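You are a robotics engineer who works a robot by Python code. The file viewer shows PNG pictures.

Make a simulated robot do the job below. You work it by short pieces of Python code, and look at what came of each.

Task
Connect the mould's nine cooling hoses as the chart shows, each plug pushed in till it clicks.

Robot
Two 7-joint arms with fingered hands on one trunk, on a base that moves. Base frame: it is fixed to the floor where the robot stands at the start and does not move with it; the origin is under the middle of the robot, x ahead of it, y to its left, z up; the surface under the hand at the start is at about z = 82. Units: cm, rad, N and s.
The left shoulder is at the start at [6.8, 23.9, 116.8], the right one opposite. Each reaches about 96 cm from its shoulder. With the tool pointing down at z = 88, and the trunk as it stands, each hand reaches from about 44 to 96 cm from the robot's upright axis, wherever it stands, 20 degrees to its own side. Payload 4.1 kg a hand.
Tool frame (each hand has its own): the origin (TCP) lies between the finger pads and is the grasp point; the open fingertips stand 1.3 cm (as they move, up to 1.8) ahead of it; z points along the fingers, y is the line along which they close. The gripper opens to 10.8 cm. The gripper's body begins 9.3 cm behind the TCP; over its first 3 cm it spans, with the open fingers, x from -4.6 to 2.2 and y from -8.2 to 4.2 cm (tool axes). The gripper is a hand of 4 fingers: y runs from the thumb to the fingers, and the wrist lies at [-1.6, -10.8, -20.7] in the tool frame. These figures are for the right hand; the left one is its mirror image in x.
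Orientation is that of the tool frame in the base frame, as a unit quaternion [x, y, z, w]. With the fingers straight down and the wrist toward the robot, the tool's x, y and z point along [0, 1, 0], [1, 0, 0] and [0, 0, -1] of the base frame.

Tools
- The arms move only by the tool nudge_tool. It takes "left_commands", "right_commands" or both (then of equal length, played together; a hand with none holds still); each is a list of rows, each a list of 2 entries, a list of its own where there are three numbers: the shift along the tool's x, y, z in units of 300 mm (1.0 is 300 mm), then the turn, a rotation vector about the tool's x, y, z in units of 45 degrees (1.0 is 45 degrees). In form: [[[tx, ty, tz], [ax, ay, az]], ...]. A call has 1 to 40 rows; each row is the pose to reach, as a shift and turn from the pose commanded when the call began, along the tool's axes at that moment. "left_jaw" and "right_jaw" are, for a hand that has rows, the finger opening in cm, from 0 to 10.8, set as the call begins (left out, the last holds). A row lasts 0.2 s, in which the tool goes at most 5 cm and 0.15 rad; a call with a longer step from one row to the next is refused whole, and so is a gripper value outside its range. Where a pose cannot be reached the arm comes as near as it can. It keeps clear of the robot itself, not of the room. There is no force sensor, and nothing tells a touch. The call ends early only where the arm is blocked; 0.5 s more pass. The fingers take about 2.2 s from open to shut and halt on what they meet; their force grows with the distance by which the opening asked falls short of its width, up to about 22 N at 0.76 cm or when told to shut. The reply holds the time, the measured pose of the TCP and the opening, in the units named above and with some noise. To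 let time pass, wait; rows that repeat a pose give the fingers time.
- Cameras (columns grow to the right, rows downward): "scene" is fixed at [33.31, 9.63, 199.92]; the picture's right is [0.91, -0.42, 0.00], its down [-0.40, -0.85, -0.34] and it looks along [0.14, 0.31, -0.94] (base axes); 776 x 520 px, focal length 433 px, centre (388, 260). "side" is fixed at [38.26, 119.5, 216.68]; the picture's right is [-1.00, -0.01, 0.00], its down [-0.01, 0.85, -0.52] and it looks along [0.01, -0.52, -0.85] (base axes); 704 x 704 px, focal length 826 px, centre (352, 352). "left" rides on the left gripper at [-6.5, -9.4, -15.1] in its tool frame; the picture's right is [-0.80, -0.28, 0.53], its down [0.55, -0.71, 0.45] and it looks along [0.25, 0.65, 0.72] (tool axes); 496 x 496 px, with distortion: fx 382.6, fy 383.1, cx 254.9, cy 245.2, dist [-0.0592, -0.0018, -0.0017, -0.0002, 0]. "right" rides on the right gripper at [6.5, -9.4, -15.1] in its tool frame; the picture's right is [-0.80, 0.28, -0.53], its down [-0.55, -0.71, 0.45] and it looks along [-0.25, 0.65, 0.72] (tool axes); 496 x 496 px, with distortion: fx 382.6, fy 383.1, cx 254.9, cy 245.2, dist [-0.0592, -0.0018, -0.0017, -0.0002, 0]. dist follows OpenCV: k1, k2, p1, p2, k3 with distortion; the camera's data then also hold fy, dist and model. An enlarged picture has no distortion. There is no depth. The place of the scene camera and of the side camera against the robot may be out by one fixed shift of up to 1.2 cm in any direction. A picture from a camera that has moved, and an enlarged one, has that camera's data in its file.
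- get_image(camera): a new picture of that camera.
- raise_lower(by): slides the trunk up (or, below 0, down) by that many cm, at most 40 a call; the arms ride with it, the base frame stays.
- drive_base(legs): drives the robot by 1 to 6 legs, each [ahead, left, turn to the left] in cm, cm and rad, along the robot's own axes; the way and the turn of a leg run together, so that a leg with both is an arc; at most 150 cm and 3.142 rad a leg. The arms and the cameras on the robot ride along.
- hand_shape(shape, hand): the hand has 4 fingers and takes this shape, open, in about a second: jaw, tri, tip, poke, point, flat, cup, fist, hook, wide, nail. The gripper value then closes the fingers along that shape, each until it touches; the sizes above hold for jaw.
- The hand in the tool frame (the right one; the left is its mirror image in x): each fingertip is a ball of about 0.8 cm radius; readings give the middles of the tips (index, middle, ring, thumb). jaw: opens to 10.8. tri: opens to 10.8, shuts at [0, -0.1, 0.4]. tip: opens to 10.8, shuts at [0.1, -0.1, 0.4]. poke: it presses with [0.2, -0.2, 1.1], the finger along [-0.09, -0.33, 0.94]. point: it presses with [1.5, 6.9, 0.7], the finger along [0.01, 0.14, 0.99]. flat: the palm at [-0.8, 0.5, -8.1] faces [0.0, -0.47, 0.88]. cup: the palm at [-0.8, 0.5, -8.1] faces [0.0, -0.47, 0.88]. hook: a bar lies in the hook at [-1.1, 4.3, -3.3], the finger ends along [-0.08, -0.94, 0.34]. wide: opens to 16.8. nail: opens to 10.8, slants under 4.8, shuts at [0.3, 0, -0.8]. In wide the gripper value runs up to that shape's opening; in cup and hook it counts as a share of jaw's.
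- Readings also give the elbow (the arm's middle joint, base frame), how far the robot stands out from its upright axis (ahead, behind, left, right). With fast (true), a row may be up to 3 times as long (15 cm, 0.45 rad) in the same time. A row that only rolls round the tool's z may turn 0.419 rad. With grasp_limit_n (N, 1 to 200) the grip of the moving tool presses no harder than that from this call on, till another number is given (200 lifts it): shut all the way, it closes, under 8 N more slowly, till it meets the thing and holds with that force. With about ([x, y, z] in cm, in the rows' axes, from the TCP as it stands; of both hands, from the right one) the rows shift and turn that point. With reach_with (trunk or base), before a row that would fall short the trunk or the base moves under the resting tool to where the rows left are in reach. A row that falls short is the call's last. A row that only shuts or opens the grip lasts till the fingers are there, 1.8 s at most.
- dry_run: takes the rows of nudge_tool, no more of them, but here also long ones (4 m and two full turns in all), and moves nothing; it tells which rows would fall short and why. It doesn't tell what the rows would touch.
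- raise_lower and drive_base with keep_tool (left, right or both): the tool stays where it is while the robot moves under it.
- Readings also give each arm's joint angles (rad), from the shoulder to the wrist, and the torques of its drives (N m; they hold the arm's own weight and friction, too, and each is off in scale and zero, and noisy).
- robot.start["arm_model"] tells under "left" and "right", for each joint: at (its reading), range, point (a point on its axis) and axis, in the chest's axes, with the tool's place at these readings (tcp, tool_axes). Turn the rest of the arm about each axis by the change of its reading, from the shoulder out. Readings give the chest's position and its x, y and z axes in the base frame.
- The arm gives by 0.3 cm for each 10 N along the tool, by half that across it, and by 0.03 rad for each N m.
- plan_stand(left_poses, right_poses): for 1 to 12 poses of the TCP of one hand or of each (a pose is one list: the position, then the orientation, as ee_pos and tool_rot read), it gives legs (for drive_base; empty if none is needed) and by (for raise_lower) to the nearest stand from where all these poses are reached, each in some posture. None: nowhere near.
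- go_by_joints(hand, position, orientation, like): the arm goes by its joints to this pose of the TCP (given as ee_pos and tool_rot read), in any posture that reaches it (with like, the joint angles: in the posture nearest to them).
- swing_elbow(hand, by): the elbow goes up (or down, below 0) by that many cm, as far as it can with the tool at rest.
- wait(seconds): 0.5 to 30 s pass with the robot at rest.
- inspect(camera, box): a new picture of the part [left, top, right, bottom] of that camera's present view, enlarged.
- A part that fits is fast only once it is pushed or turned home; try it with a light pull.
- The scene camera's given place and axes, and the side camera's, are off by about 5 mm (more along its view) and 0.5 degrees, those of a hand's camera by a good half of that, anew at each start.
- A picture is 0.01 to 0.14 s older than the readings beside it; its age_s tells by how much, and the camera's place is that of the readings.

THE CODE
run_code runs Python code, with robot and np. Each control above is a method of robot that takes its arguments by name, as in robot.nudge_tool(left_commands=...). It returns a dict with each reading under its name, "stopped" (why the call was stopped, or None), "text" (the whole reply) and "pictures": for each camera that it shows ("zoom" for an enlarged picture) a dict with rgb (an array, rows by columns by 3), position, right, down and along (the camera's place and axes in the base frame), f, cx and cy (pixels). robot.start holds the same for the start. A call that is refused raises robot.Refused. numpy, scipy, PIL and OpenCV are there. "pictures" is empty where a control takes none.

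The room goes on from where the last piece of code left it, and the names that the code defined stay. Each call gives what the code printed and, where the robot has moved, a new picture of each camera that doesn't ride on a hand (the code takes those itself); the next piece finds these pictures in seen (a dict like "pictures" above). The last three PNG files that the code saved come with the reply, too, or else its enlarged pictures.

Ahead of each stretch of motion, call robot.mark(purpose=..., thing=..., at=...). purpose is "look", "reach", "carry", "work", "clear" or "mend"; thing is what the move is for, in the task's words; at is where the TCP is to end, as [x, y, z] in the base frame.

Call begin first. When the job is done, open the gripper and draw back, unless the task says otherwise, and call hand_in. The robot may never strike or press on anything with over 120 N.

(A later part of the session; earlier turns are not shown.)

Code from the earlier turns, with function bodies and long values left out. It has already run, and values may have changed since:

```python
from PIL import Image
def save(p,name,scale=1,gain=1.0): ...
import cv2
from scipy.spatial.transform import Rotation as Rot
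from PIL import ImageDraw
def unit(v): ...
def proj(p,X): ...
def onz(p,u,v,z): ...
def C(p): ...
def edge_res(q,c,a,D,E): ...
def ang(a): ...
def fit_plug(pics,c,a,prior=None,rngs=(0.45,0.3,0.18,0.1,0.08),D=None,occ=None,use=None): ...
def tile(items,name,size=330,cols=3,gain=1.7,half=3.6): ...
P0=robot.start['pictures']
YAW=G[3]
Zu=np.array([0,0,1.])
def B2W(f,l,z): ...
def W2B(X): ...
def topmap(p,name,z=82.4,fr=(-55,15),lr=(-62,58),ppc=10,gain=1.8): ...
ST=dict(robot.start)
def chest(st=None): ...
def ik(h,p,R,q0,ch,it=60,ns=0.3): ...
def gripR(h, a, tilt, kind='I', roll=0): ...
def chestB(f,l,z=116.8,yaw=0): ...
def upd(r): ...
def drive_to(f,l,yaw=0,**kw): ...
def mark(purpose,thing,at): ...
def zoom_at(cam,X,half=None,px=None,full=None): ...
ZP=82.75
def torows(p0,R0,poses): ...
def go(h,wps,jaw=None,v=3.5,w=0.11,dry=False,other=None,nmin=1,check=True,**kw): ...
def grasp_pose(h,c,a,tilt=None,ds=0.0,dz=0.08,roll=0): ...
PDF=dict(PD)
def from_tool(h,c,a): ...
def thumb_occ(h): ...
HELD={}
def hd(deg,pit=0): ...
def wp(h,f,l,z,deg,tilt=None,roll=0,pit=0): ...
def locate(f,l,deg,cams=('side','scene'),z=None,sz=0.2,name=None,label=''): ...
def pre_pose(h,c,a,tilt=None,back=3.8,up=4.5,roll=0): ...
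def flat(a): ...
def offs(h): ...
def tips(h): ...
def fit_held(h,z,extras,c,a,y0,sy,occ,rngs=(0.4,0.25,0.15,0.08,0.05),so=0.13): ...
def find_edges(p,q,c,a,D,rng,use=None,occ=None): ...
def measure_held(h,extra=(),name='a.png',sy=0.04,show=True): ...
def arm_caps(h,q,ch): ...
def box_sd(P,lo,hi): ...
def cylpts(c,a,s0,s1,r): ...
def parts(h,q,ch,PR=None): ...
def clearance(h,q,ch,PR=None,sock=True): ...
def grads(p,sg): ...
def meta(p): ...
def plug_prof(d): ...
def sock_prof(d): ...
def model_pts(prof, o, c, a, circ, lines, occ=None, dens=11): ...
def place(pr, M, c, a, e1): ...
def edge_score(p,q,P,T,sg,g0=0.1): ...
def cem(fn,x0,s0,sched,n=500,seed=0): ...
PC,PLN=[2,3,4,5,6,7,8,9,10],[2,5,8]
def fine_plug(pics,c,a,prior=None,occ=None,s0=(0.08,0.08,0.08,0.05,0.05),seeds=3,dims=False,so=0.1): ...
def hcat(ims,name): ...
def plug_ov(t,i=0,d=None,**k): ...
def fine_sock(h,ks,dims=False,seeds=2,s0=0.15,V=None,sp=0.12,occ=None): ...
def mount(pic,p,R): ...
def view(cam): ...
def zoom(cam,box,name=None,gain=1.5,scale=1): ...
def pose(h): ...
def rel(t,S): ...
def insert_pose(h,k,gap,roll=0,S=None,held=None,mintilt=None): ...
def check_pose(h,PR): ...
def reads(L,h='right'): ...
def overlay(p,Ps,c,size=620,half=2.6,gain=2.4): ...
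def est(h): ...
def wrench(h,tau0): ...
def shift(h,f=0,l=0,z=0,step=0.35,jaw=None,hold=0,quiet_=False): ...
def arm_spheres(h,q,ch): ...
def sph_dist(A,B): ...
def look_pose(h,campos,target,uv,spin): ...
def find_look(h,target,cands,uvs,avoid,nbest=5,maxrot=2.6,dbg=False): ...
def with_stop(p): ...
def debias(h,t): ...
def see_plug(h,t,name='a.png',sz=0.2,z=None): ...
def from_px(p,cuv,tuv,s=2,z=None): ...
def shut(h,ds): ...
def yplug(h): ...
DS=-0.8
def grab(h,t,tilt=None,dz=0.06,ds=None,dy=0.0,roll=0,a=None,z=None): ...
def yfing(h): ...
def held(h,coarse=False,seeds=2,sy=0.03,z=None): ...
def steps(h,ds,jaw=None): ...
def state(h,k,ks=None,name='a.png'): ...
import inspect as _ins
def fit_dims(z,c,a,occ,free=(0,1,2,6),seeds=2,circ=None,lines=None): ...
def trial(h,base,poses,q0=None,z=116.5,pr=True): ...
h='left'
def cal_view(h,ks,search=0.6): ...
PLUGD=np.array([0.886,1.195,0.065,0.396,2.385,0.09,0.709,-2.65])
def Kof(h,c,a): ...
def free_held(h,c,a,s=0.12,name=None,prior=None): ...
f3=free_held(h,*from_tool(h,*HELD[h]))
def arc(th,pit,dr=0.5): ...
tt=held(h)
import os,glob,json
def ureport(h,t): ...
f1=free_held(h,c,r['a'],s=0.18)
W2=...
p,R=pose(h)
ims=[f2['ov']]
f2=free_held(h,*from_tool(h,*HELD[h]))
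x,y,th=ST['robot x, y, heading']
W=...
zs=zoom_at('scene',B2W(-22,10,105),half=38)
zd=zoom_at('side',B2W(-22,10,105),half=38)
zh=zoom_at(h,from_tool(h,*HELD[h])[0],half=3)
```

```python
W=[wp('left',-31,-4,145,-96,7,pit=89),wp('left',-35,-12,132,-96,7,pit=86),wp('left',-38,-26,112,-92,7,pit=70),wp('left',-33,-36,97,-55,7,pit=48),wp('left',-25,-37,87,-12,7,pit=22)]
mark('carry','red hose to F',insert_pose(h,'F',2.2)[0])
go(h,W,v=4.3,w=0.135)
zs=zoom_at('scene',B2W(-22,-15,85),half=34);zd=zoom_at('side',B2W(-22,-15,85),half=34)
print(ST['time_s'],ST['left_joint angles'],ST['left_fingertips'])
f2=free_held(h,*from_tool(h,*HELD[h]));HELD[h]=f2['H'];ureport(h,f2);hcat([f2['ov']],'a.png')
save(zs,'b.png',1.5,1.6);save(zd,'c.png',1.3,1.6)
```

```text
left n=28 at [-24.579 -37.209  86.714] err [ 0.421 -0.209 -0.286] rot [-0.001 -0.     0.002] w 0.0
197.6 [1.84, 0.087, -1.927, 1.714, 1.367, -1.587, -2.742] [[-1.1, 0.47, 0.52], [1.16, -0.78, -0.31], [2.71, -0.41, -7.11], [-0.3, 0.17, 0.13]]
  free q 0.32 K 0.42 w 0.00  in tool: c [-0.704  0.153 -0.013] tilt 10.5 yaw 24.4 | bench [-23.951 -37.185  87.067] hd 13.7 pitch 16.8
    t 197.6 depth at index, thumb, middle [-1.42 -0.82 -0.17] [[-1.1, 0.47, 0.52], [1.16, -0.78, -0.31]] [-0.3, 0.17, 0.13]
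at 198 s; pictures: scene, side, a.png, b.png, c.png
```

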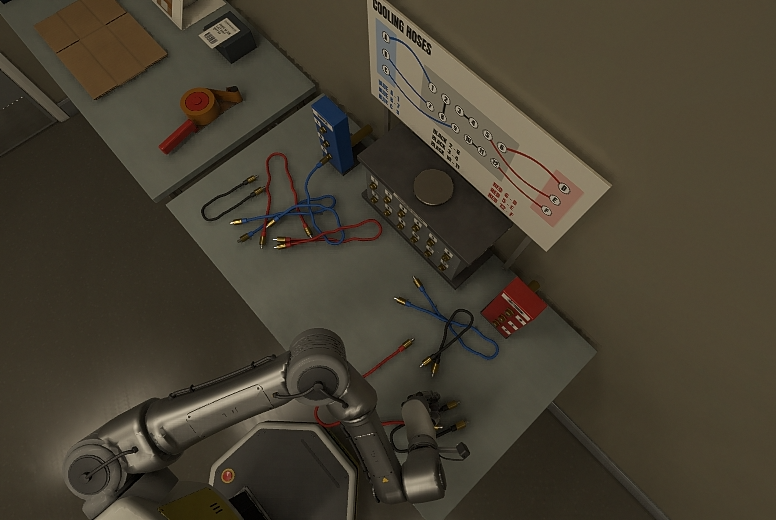

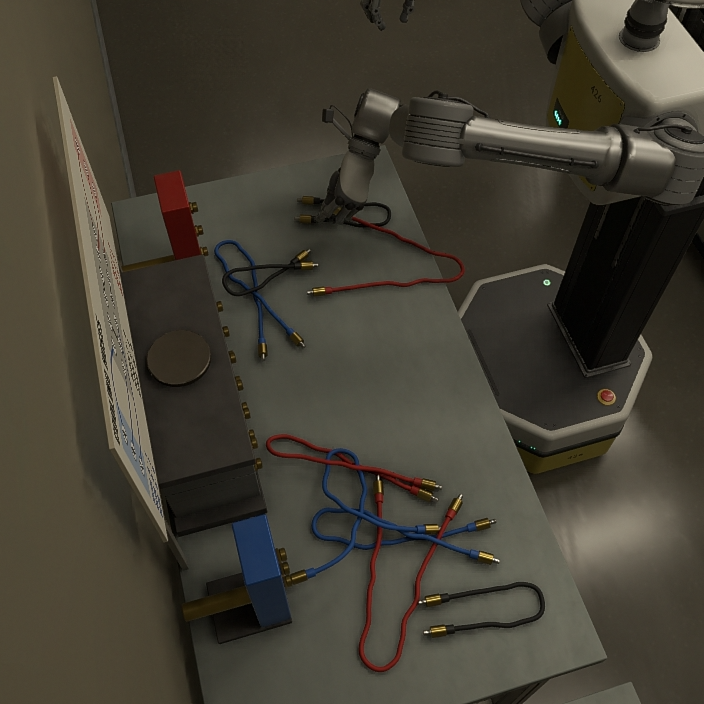

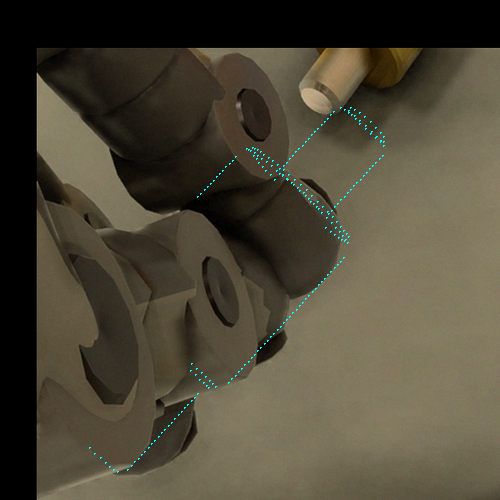

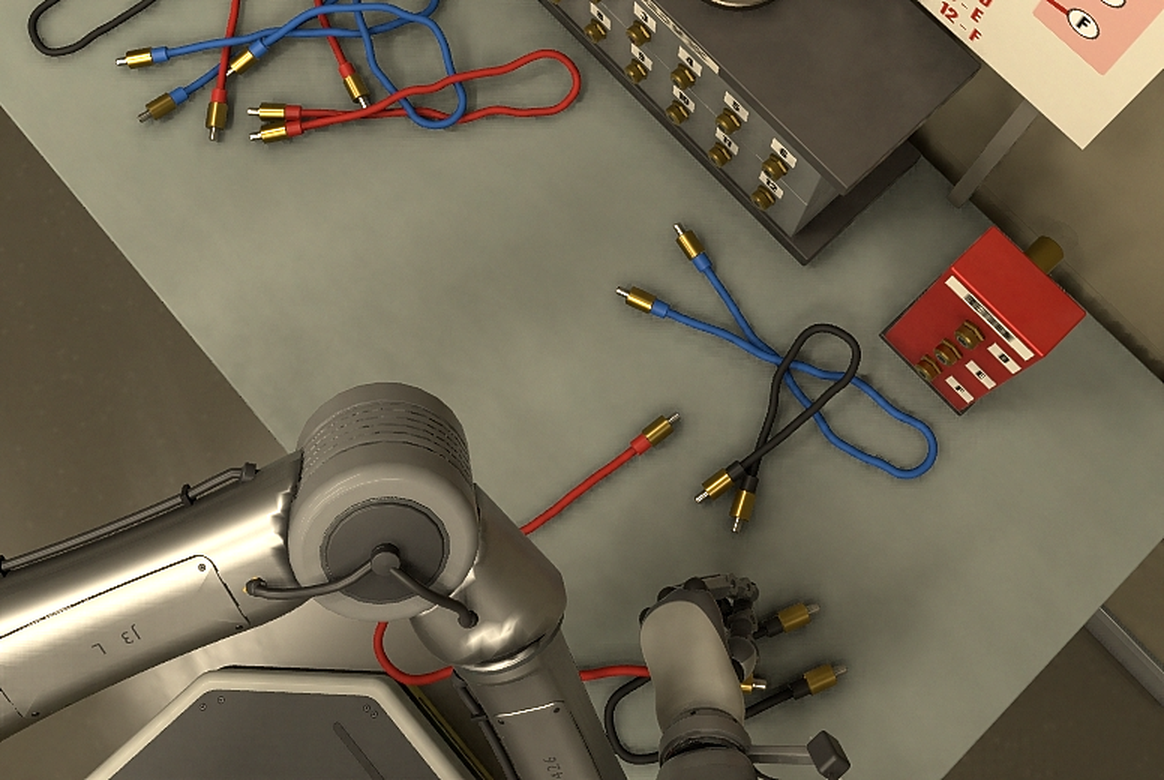

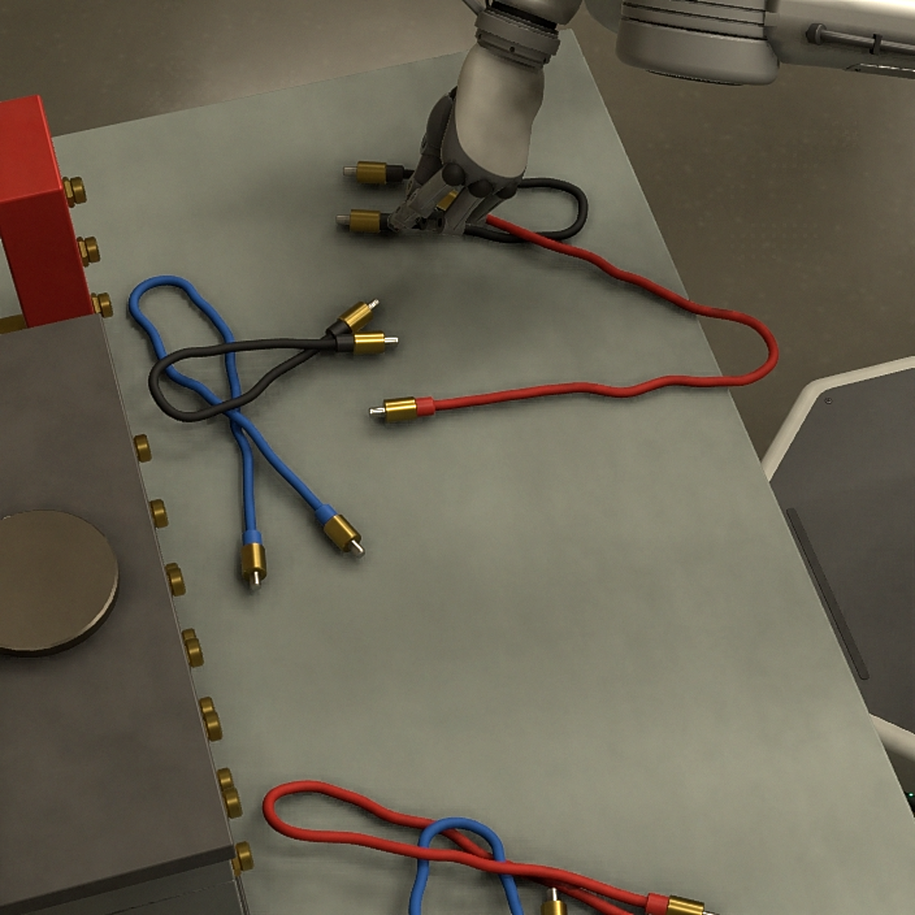

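```python
import time
ZH=zh
for nm,ff in(('f1',f1),('f3',f3),('tt',tt)):
    p=ff['pics'][0];p={k:v for k,v in p.items() if not(k.startswith('g') and k[1].isdigit())}
    t0=time.time();r_=fine_plug([p],ff['c']+0.05,ff['a'],seeds=1);print(nm,'fine_plug 1 seed %.2f s'%(time.time()-t0),r_['q'])
t0=time.time();grads(dict(rgb=p['rgb']),2.0);print('grads',time.time()-t0)
t0=time.time();model_pts(np.array(plug_prof(PLUGD)),p['position'],ff['c'],ff['a'],PC,PLN);print('model',time.time()-t0)
t0=time.time();V=robot.get_image(camera='left');print('get_image',time.time()-t0,V.get('time_s'),V['pictures']['left'].get('age_s'))
t0=time.time();Z=robot.inspect(camera='left',box=[200,200,290,290]);print('inspect',time.time()-t0,Z.keys(),Z['text'][:300])
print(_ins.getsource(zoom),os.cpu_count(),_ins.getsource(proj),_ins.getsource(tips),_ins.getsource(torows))
```

```text
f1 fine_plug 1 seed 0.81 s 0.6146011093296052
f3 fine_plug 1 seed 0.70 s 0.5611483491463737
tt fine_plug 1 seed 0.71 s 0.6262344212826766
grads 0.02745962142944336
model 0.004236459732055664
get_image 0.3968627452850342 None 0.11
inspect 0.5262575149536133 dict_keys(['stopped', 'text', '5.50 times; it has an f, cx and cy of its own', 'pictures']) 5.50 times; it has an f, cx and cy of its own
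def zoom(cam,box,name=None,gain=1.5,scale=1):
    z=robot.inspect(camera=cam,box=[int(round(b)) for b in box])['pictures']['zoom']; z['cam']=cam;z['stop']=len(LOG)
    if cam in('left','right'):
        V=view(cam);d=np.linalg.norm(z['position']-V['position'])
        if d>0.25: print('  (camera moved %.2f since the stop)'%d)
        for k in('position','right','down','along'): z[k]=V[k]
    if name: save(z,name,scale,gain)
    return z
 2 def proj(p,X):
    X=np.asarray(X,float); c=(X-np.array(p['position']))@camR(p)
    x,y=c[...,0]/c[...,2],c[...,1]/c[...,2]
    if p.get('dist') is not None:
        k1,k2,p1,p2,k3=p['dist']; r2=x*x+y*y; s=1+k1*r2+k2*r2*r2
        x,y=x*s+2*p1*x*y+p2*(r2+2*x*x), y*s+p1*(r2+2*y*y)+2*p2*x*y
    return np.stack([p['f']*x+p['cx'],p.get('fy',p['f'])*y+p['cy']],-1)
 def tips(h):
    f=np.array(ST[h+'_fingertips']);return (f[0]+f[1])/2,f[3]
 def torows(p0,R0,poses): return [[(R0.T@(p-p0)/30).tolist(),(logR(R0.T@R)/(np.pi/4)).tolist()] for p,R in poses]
at 198 s; pictures: 520_zoom.png
```

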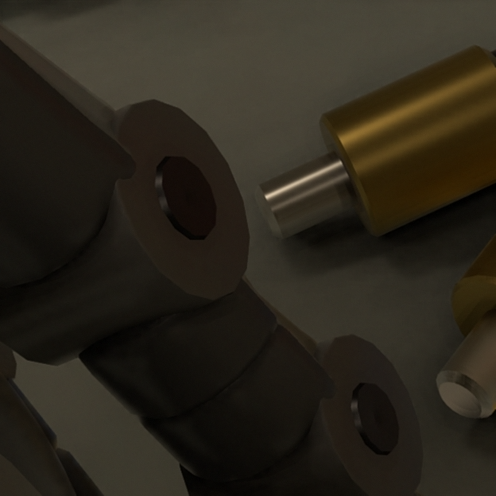

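```python
MISH=['R2a slipped out of the left grip three more times (twice in lifts, once while being laid down)']
mark('clear','red hose',B2W(-44,10,114))
go(h,[wp('left',-28,-35,98,-12,7,pit=15),wp('left',-36,-24,114,-20,7,pit=10)],v=4.5,w=0.13)
PR=wp('left',-44,9,114,-70,9)
ql=ik('left',*PR,np.array([1.9,1.8,-1.5,2.3,-1.6,1.5,-1.8]),chest(),80);print(ql[:3])
upd(robot.go_by_joints(hand='left',position=PR[0].tolist(),orientation=Rot.from_matrix(PR[1]).as_quat().tolist(),like=ql[0].tolist()))
print(ST['left_joint angles'],ST['time_s'],W2B(np.array(ST['left_elbow'])))
mark('reach','blue hose plug for 9',B2W(-25,29.5,83.3))
drive_to(-71,7)
x,y,th=ST['robot x, y, heading'];BASE=tuple(W2B([x,y,0])[:2])
P0['scene']=view('scene');P0['side']=view('side')
topmap(zoom('side',[150,130,620,700]),'c.png');topmap(view('scene'),'b.png')
save(zoom_at('scene',B2W(-21,23,83),half=14),'a.png',1.6,1.6)
```

```text
left n=10 at [-36.353 -23.979 113.976] err [-0.353  0.021 -0.024] rot [0.001 0.001 0.003] w 0.0
(array([ 1.571,  2.1  , -1.159,  2.317, -1.488,  1.223, -2.075]), np.float64(0.0003844240325630531), 0.1966221669437764)
[1.524, 2.093, -1.089, 2.321, -1.477, 1.232, -2.061] 206.1 [-80.742  31.907 131.1  ]
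base [-71.227   7.518   0.   ] 0.007692752871791275
at 209 s; pictures: scene, side, c.png, b.png, a.png
```

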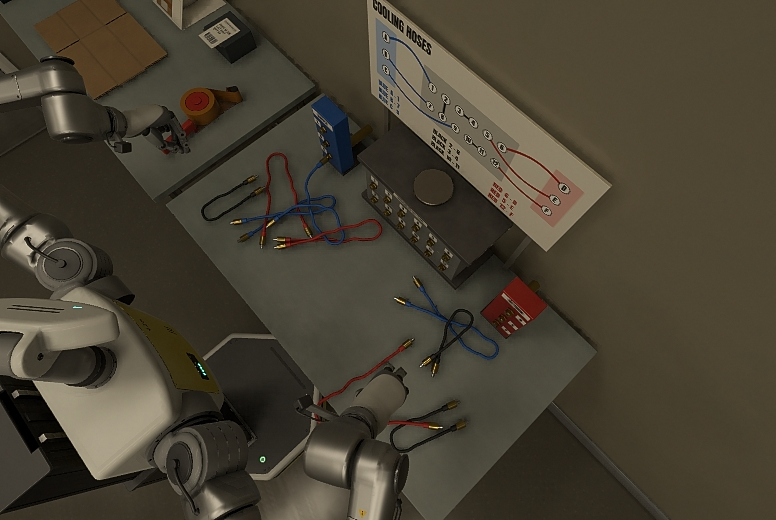

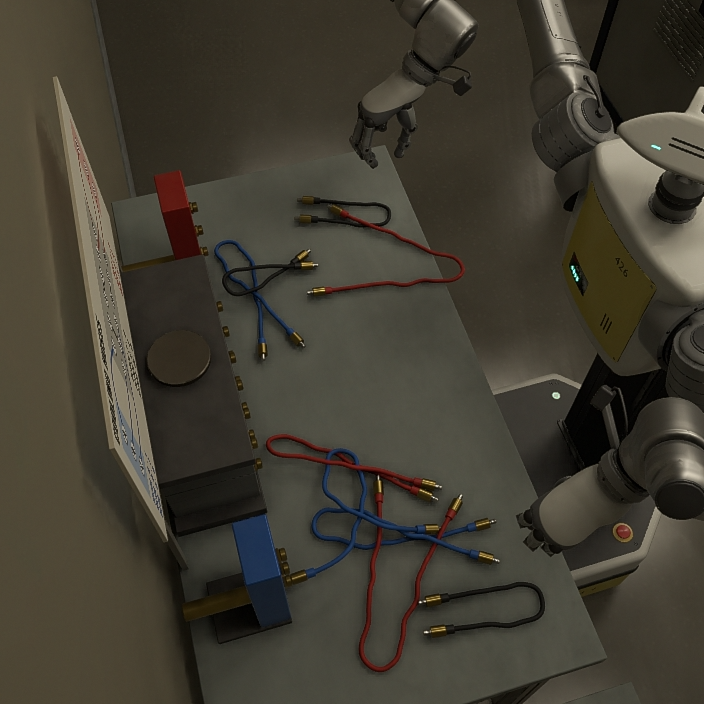

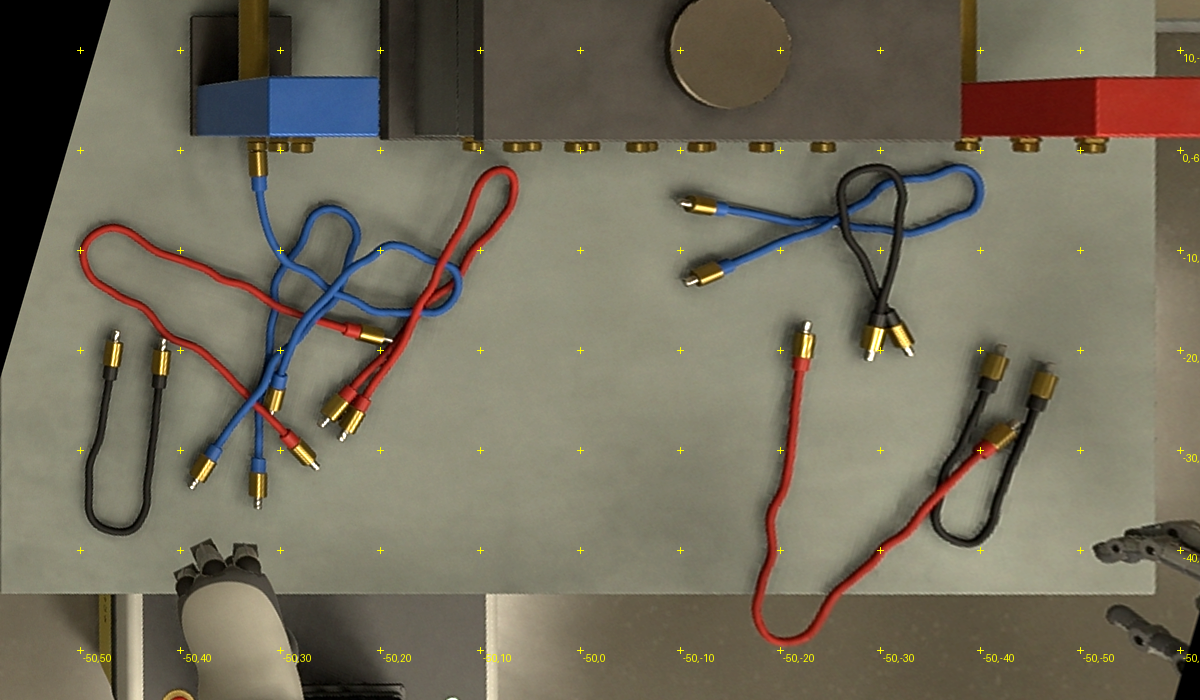

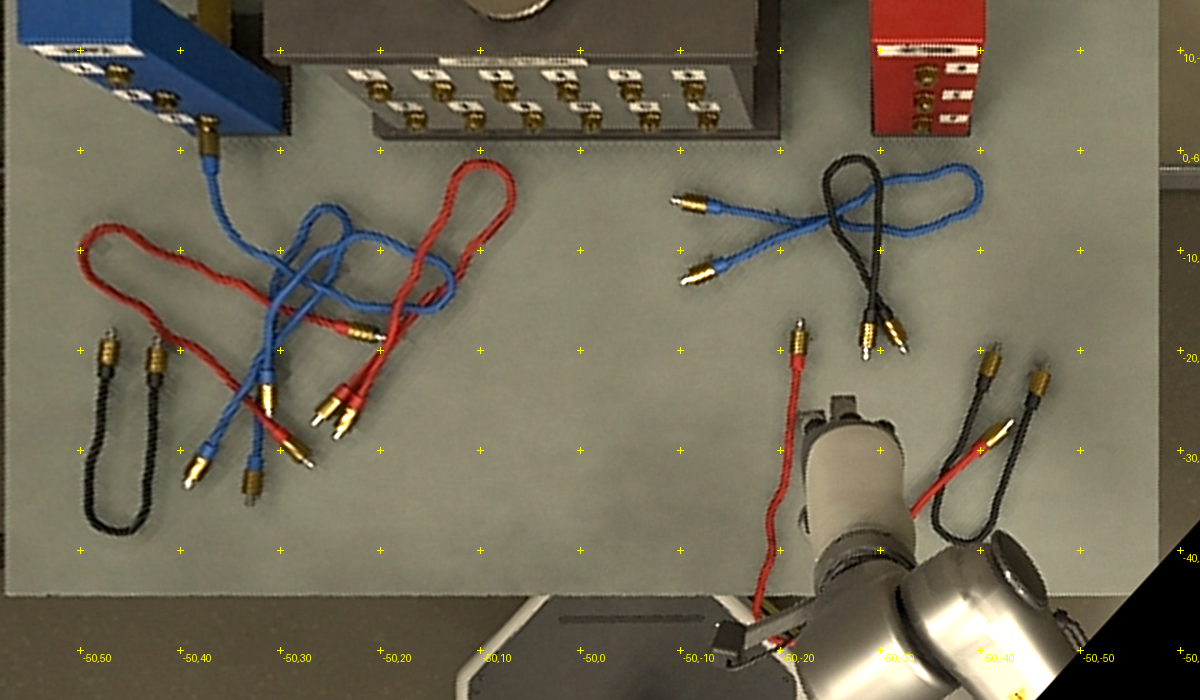

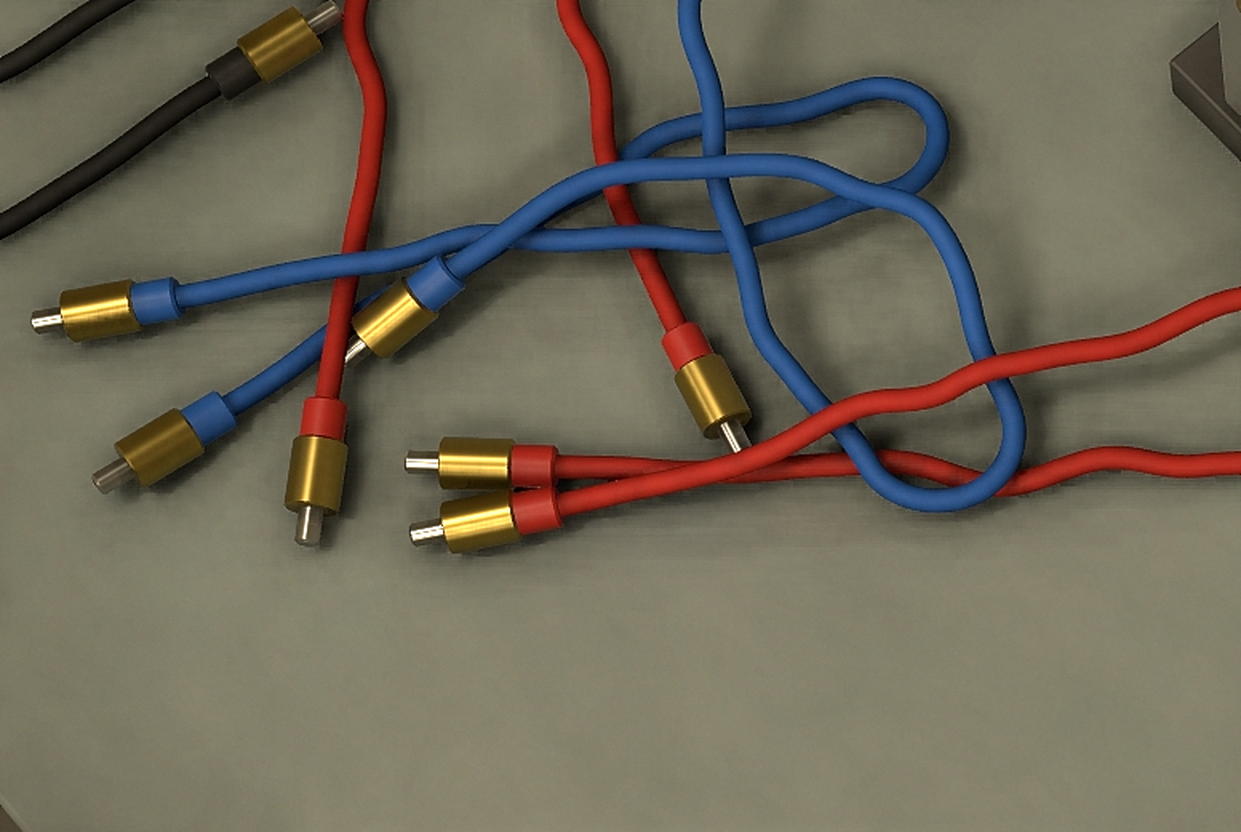

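```python
h='right'
def locate2(f,l,deg,pit=0,z=None,name=None,sz=0.35,sp=0.25,cams=('side','scene')):
    z=z or ZP;c=B2W(f,l,z);a=hd(deg,pit);pics=[zoom_at(k,c,half=4) for k in cams];best=None
    for dc in([0,0],[.5,0],[-.5,0],[0,.5],[0,-.5]):
        t=fit_plug(pics,c+np.r_[dc,0],a,prior=lambda c_,a_:np.array([(c_[2]-z)/sz,(a_[2]-a[2])/sp]),rngs=(0.7,0.45,0.3,0.18,0.1),D=PDF)
        t['inl']=sum(int((np.abs(edge_res(C(p),t['c'],t['a'],PDF,E)/E['w'][E['ok']])<0.8).sum()) for p,E in zip(pics,t['Es']))
        if best is None or t['inl']>best['inl']: best=t
    t=best;t['pics']=pics
    print(W2B(t['c']),'hd %.1f pitch %.1f'%(np.degrees(ang(t['a'])[0]-YAW),np.degrees(ang(t['a'])[1])),'inl',t['inl'],t['n'])
    if name: tile([(p,t['c'],t['a']) for p in pics],name,size=600,half=5)
    return t
t=locate2(-24.7,30.8,172,-15,83.2,name='a.png')
HELD[h]=(np.array([0.8,0,0.3]),unit(np.array([np.cos(0.2),0,np.sin(0.2)])))
a=flat(t['a']);g=grasp_pose(h,t['c'],a,0.0,ds=DS)
Wp=[wp(h,-28,0,108,125,3),pre_pose(h,t['c'],a,0.0,back=2.8,up=4.2),g,wp(h,-21,30,90,165,10,pit=0),wp(h,-15,27,95,100,10,pit=10),wp(h,-13,16,95,35,10,pit=15),insert_pose(h,'9',2.5,roll=15),insert_pose(h,'9',-1.2,roll=15)]
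trial(h,BASE,Wp);go(h,Wp,dry=True);
```

```text
[-24.471  30.842  83.185] hd -189.0 pitch -17.0 inl 95 [79, 86]
  [-28.   0. 108.] err 0.000 mg 0.24 worst 0.001 0.09 [ 1.8  1.2 -1.3  2.3 -1.7  1.  -2.2] elbow [-37. -41. 133.] 
  [-21.7  30.4  87.8] err 0.205 mg 0.03 worst 0.205 0.03 [ 1.5  0.3 -1.5  1.4 -1.6  0.7 -3. ] elbow [-24. -13. 116.] 
  [-23.7  30.7  83.6] err 0.118 mg 0.03 worst 0.118 0.03 [ 1.5  0.2 -1.6  1.4 -1.6  0.6 -3. ] elbow [-24. -11. 116.] hand:bench 3.6
  [-21.  30.  90.] err 0.207 mg 0.03 worst 0.207 0.03 [ 1.4  0.3 -1.3  1.3 -1.6  0.9 -3. ] elbow [-25. -14. 111.] 
  [-15.  27.  95.] err 0.000 mg 0.77 worst 0.001 0.18 [ 1.7  0.4 -1.5  1.6 -2.1  1.  -1.4] elbow [-24. -15. 124.] 
  [-13.  16.  95.] err 0.000 mg 0.56 worst 0.000 0.56 [ 2.   0.3 -1.8  1.6 -1.9  1.5 -0.3] elbow [-27.  -9. 132.] 
  [-5.7  2.7 89.1] err 0.000 mg 0.60 worst 0.000 0.58 [ 1.7  0.5 -1.8  1.3 -1.5  1.4 -0.4] elbow [-25. -19. 126.] cam:plate 3.1
  [-2.   2.7 89.1] err 0.000 mg 0.58 worst 0.000 0.58 [ 1.7  0.5 -1.8  1.1 -1.5  1.4 -0.5] elbow [-24. -18. 124.] j7:plate 3.5 cam:plate 2.0 hand:s4 1.0
53 rows: right hand would fall short: row 15, 16, 17, 18 (row 15: joint 7 at its end (1 is at the shoulder); short by 2.8 cm and 0.07 rad; another posture of the arm reaches the last pose; with reach_with the robot looks for a place from which the rows are in reach)
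right fingertips at the last pose, as now bent (base frame): [[56.2, 49.4, 88.3], [54.3, 49.0, 88.0], [51.1, 49.6, 94.5], [53.7, 53.6, 89.5]]
at 209 s; pictures: scene, side, a.png
```

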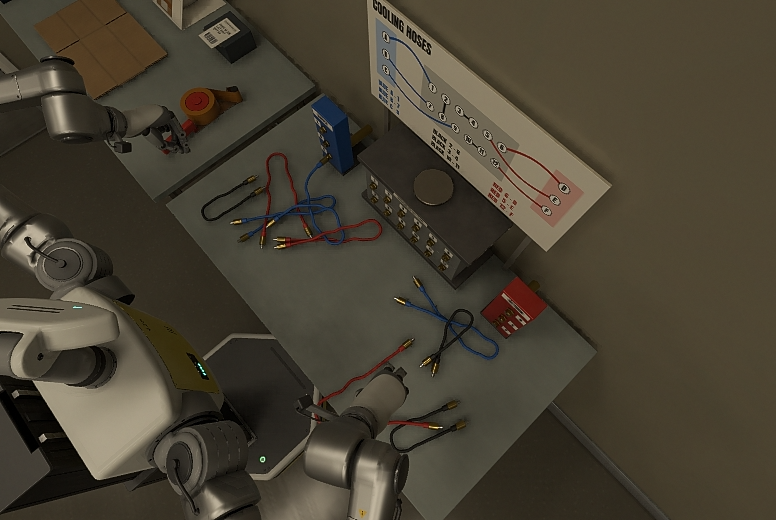

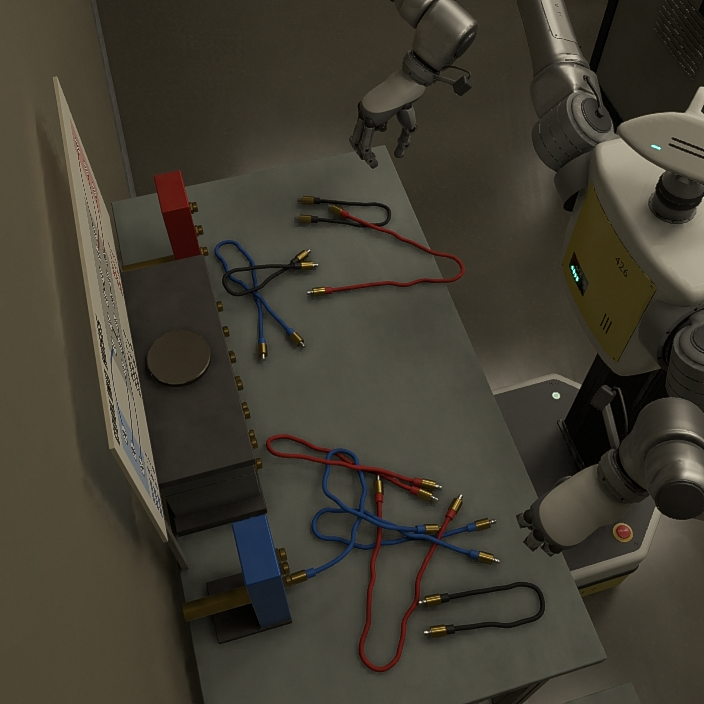

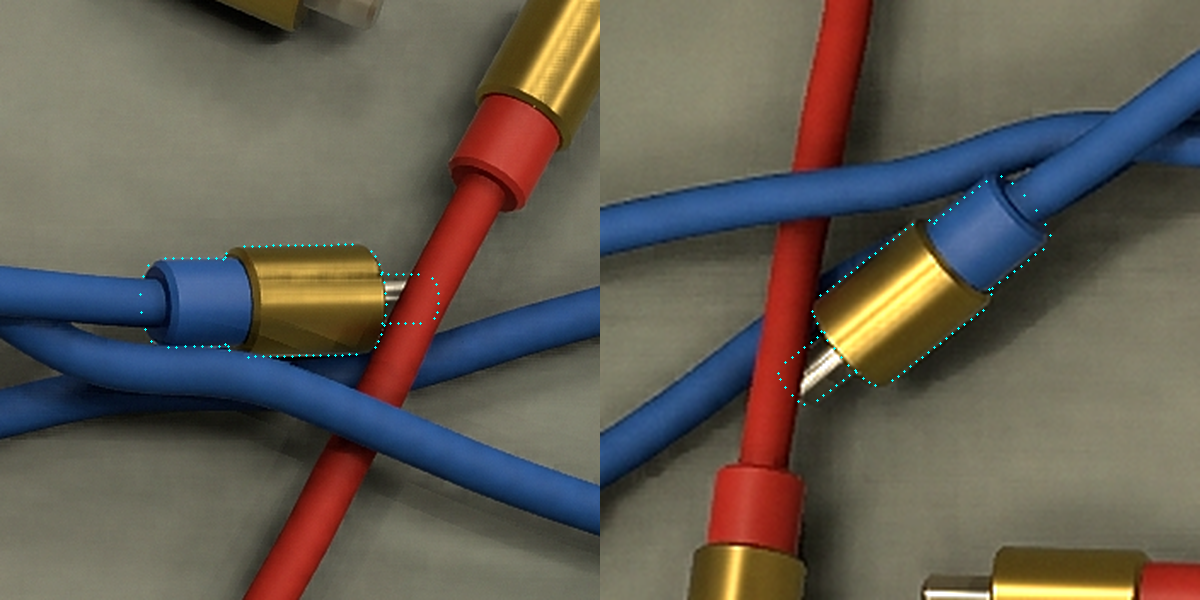

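```python
from scipy.ndimage import distance_transform_edt as edt
def cmask(p,col):
    im=cv2.GaussianBlur(p['rgb'].astype(np.float32),(0,0),1.2);R_,G_,B_=im[...,0],im[...,1],im[...,2]
    if col=='red': return (R_>1.9*G_)&(R_>1.9*B_)
    if col=='blue': return B_>1.25*R_
    return im.sum(2)<0.55*np.median(im.sum(2))
def hose_pts(col,pts,zs=(82.3,88),half=12,name=None):
    # pts: (f,l) as read off the side camera's top map; returns points on the hose axis
    X0=np.array([B2W(f,l,82.4) for f,l in pts]);m=X0.mean(0);half=max(half,np.ptp(X0,axis=0).max()/2+5)
    A=zoom_at('side',m,half=half);B=zoom_at('scene',m+Zu*2,half=half);qa,qb=C(A),C(B);da,db=edt(cmask(A,col)),edt(cmask(B,col));out=[]
    for X in X0:
        uv=proj(qa,X);rad=int(0.7*qa['f']/np.linalg.norm(X-qa['position']));yy,xx=np.mgrid[-rad:rad+1,-rad:rad+1];u0,v0=int(uv[0]),int(uv[1])
        sc=da[v0+yy,u0+xx]-0.25*np.hypot(xx,yy);i=np.unravel_index(sc.argmax(),sc.shape);u,v=u0+xx[i]+0.5,v0+yy[i]+0.5
        Z=np.arange(zs[0],zs[1],0.04);P=np.array([onz(qa,u,v,z) for z in Z]);w=proj(qb,P);d=cv2.remap(db.astype(np.float32),(w[None,:,0]-.5).astype(np.float32),(w[None,:,1]-.5).astype(np.float32),cv2.INTER_LINEAR)[0]
        r0=0.4*qb['f']/np.linalg.norm(X-qb['position']);pk=[k for k in range(1,len(Z)-1) if d[k]>=d[k-1] and d[k]>d[k+1] and d[k]>0.6*r0]
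        print(' ',[W2B(P[k]).round(2).tolist() for k in pk]);out.append([P[k] for k in pk])
    if name:
        ims=[]
        for p,q in((A,qa),(B,qb)):
            im=Image.fromarray(np.clip(p['rgb']*1.7,0,255).astype(np.uint8));dr=ImageDraw.Draw(im)
            for o in out:
                for P in o: u,v=proj(q,P);dr.ellipse([u-2,v-2,u+2,v+2],fill=(255,255,0))
            ims.append(im)
        hcat(ims,name)
    return out
o=hose_pts('red',[(-5,10.7),(-8,12.2),(-11,13.7),(-13,14.6),(-15,15.6),(-6,7.2),(-10,10.6)],name='a.png')
o2=hose_pts('blue',[(-19,29),(-17,27.8),(-15,26),(-12,22.7),(-10.5,21),(-9.6,18.5),(-10.2,16.5),(-13.5,12.2)],name='b.png')
```

```text
[[-4.86, 11.96, 84.98]]
  [[-7.91, 13.19, 84.82]]
  [[-10.65, 14.81, 84.9]]
  [[-12.75, 15.56, 84.7]]
  [[-15.02, 15.51, 82.34], [-14.68, 16.64, 85.02]]
  [[-5.91, 7.25, 82.38]]
  [[-9.97, 10.9, 82.7], [-9.57, 12.97, 87.22]]
  [[-18.46, 28.86, 83.86], [-18.2, 29.41, 85.54]]
  [[-17.17, 27.89, 83.66], [-16.79, 28.76, 86.26]]
  [[-15.2, 26.03, 83.58], [-14.78, 27.17, 86.86]]
  [[-11.5, 23.67, 84.06], [-11.29, 24.44, 86.14]]
  [[-10.32, 22.26, 85.98]]
  [[-9.47, 18.59, 82.54], [-9.41, 18.9, 83.3], [-9.38, 19.04, 83.66], [-9.36, 19.12, 83.86], [-9.23, 19.76, 85.46], [-9.21, 19.82, 85.62], [-9.02, 20.74, 87.9]]
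  [[-10.09, 16.96, 83.62], [-10.06, 17.1, 83.94], [-9.99, 17.45, 84.78], [-9.97, 17.51, 84.94], [-9.94, 17.66, 85.3], [-9.9, 17.85, 85.74], [-9.87, 17.98, 86.06], [-9.86, 18.05, 86.22], [-9.74, 18.58, 87.5], [-9.73, 18.63, 87.62], [-9.72, 18.68, 87.74]]
  [[-13.37, 12.6, 83.22]]
at 209 s; pictures: a.png, b.png
```

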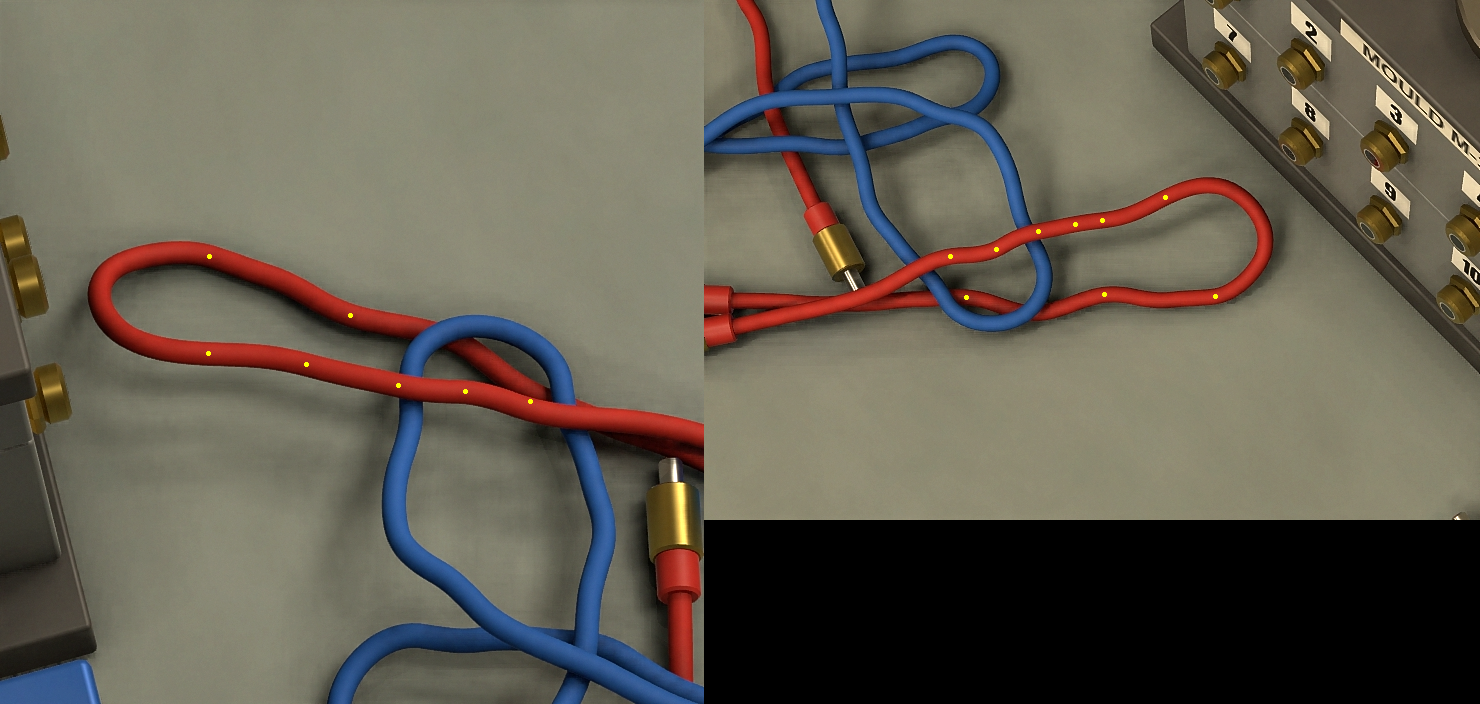

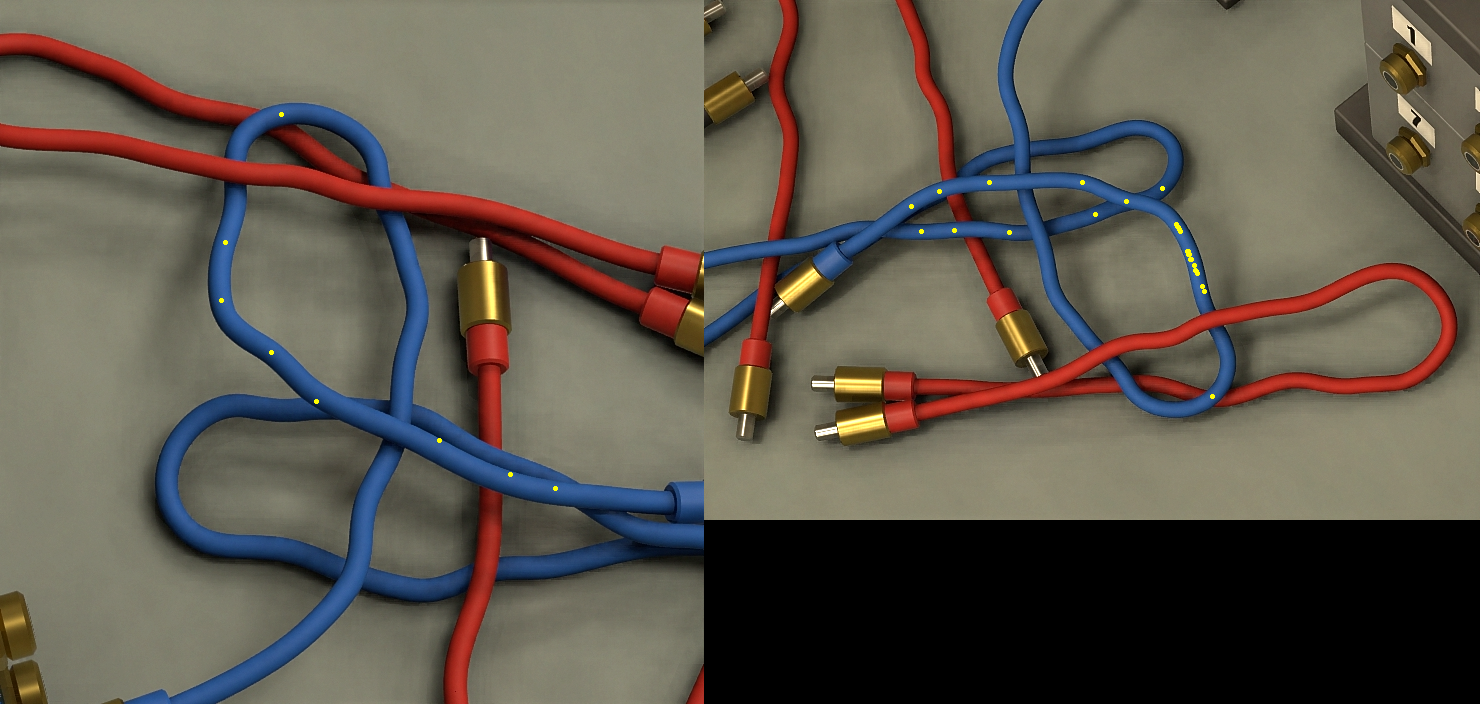

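```python
X=B2W(-13.7,16.1,84.8)
def hose_grip(h,X,deg,pit=0,e=0.45,tilt=0):
    R=gripR(h,hd(deg,pit),np.radians(tilt));return X-R@np.array([0,-0.05,0.35-e]),R
g=hose_grip(h,X,148)
Wp=[wp(h,-24,0,104,120,0),(g[0]+Zu*4,g[1]),g,wp(h,-16.5,10,85.2,145,0),wp(h,-25,4,88,122,0),wp(h,-33,2,86,100,0),wp(h,-33,2,84,100,0)]
for z in(116.5,126.5): trial(h,BASE,Wp,z=z)
go(h,Wp,dry=True);print(ST['trunk travel left (down, up)'])
```

```text
[-24.   0. 104.] err 0.000 mg 0.29 worst 0.001 0.09 [ 1.8  1.1 -1.4  2.2 -1.8  1.1 -2. ] elbow [-35. -39. 132.] 
  [-13.7  16.1  88.7] err 0.001 mg 0.25 worst 0.001 0.25 [ 1.6  0.6 -1.6  1.6 -1.7  0.6 -2.8] elbow [-25. -24. 122.] 
  [-13.7  16.1  84.7] err 0.001 mg 0.29 worst 0.001 0.25 [ 1.6  0.6 -1.7  1.5 -1.7  0.5 -2.7] elbow [-25. -22. 121.] 
  [-16.5  10.   85.2] err 0.000 mg 0.56 worst 0.001 0.32 [ 1.7  0.7 -1.8  1.7 -1.9  0.5 -2.4] elbow [-26. -27. 125.] 
  [-25.   4.  88.] err 0.000 mg 0.29 worst 0.000 0.29 [ 1.5  0.9 -1.6  2.2 -2.3  1.1 -1.8] elbow [-28. -33. 122.] 
  [-33.   2.  86.] err 0.001 mg 0.07 worst 0.001 0.07 [ 1.6  0.6 -1.7  2.4 -2.4  1.5 -1.1] elbow [-25. -25. 122.] 
  [-33.   2.  84.] err 0.001 mg 0.10 worst 0.001 0.07 [ 1.7  0.5 -1.9  2.4 -2.4  1.4 -0.9] elbow [-25. -20. 125.] hand:bench 3.7
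  [-24.   0. 104.] err 0.000 mg 0.26 worst 0.001 0.05 [ 1.6  1.  -1.5  2.3 -2.1  1.  -1.9] elbow [-32. -38. 136.] 
  [-13.7  16.1  88.7] err 0.001 mg 0.35 worst 0.001 0.31 [ 1.5  0.5 -1.8  1.5 -1.8  0.4 -2.7] elbow [-24. -21. 128.] 
  [-13.7  16.1  84.7] err 0.001 mg 0.44 worst 0.001 0.36 [ 1.6  0.4 -2.   1.4 -1.8  0.3 -2.6] elbow [-24. -18. 128.] 
  [-16.5  10.   85.2] err 0.000 mg 0.68 worst 0.001 0.50 [ 1.5  0.6 -1.9  1.6 -2.2  0.4 -2.3] elbow [-25. -25. 128.] 
  [-25.   4.  88.] err 0.000 mg 0.32 worst 0.000 0.32 [ 1.2  0.8 -1.5  2.1 -2.5  1.1 -1.8] elbow [-29. -34. 121.] 
  [-33.   2.  86.] err 0.001 mg 0.18 worst 0.001 0.18 [ 1.3  0.6 -1.7  2.3 -2.7  1.6 -1.2] elbow [-27. -28. 120.] 
  [-33.   2.  84.] err 0.001 mg 0.19 worst 0.001 0.19 [ 1.5  0.5 -2.   2.3 -2.7  1.5 -0.9] elbow [-24. -21. 125.] hand:bench 3.7
29 rows: every row is in reach
right fingertips at the last pose, as now bent (base frame): [[26.9, 43.4, 83.6], [27.7, 41.7, 83.7], [25.7, 38.8, 90.1], [23.0, 40.2, 83.7]]
[-66.9, 27.1]
at 209 s; pictures: scene, side
```

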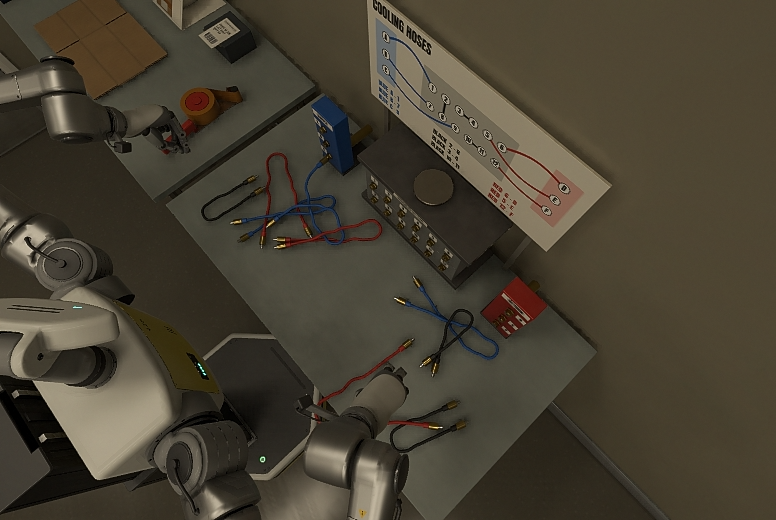

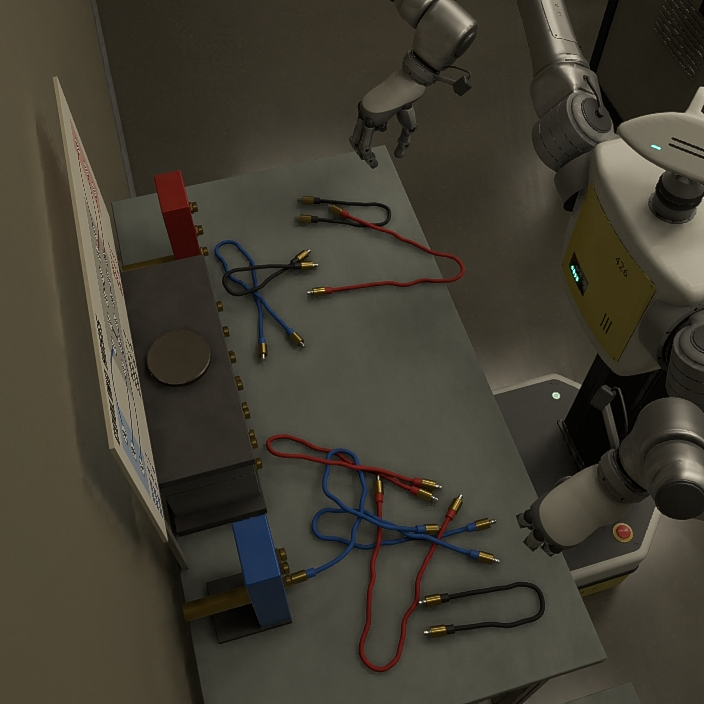

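```python
mark('reach','red hose lying over the blue one',g[0])
go(h,[wp(h,-22,4,102,125,0),(g[0]+Zu*4,g[1]),g],jaw=2.4,v=4.3,w=0.13)
save(view(h),'a.png',2,2.2)
upd(robot.nudge_tool(right_commands=[[[0,0,0],[0,0,0]]]*2,right_jaw=0));print(ST['right_gripper_width'],ST['right_fingertips'])
mark('carry','red hose, clear of the blue one',B2W(-33,2,84))
go(h,[wp(h,-17,9.5,85.4,145,0)],v=2.5,check=False);print(ST['right_fingertips'])
save(view(h),'b.png',2,2.2);save(zoom_at('side',B2W(-17,12,83),half=22),'c.png',1.3,1.6)
```

```text
right n=16 at [-13.722  16.386  84.55 ] err [-0.048  0.244 -0.15 ] rot [ 0.001  0.003 -0.004] w 2.41
0.02 [[0.83, 0.43, 0.46], [-1.05, 0.68, 0.6], [-2.78, -0.87, -6.3], [0.03, -1.24, 0.42]]
right n=6 at [-16.87    9.406  85.528] err [ 0.13  -0.094  0.128] rot [-0.002 -0.002  0.008] w 0.02
[[1.13, 0.4, 0.44], [-0.56, 0.82, 0.5], [-2.6, -0.43, -6.97], [0.08, -0.92, 0.31]]
at 217 s; pictures: scene, side, a.png, b.png, c.png
```

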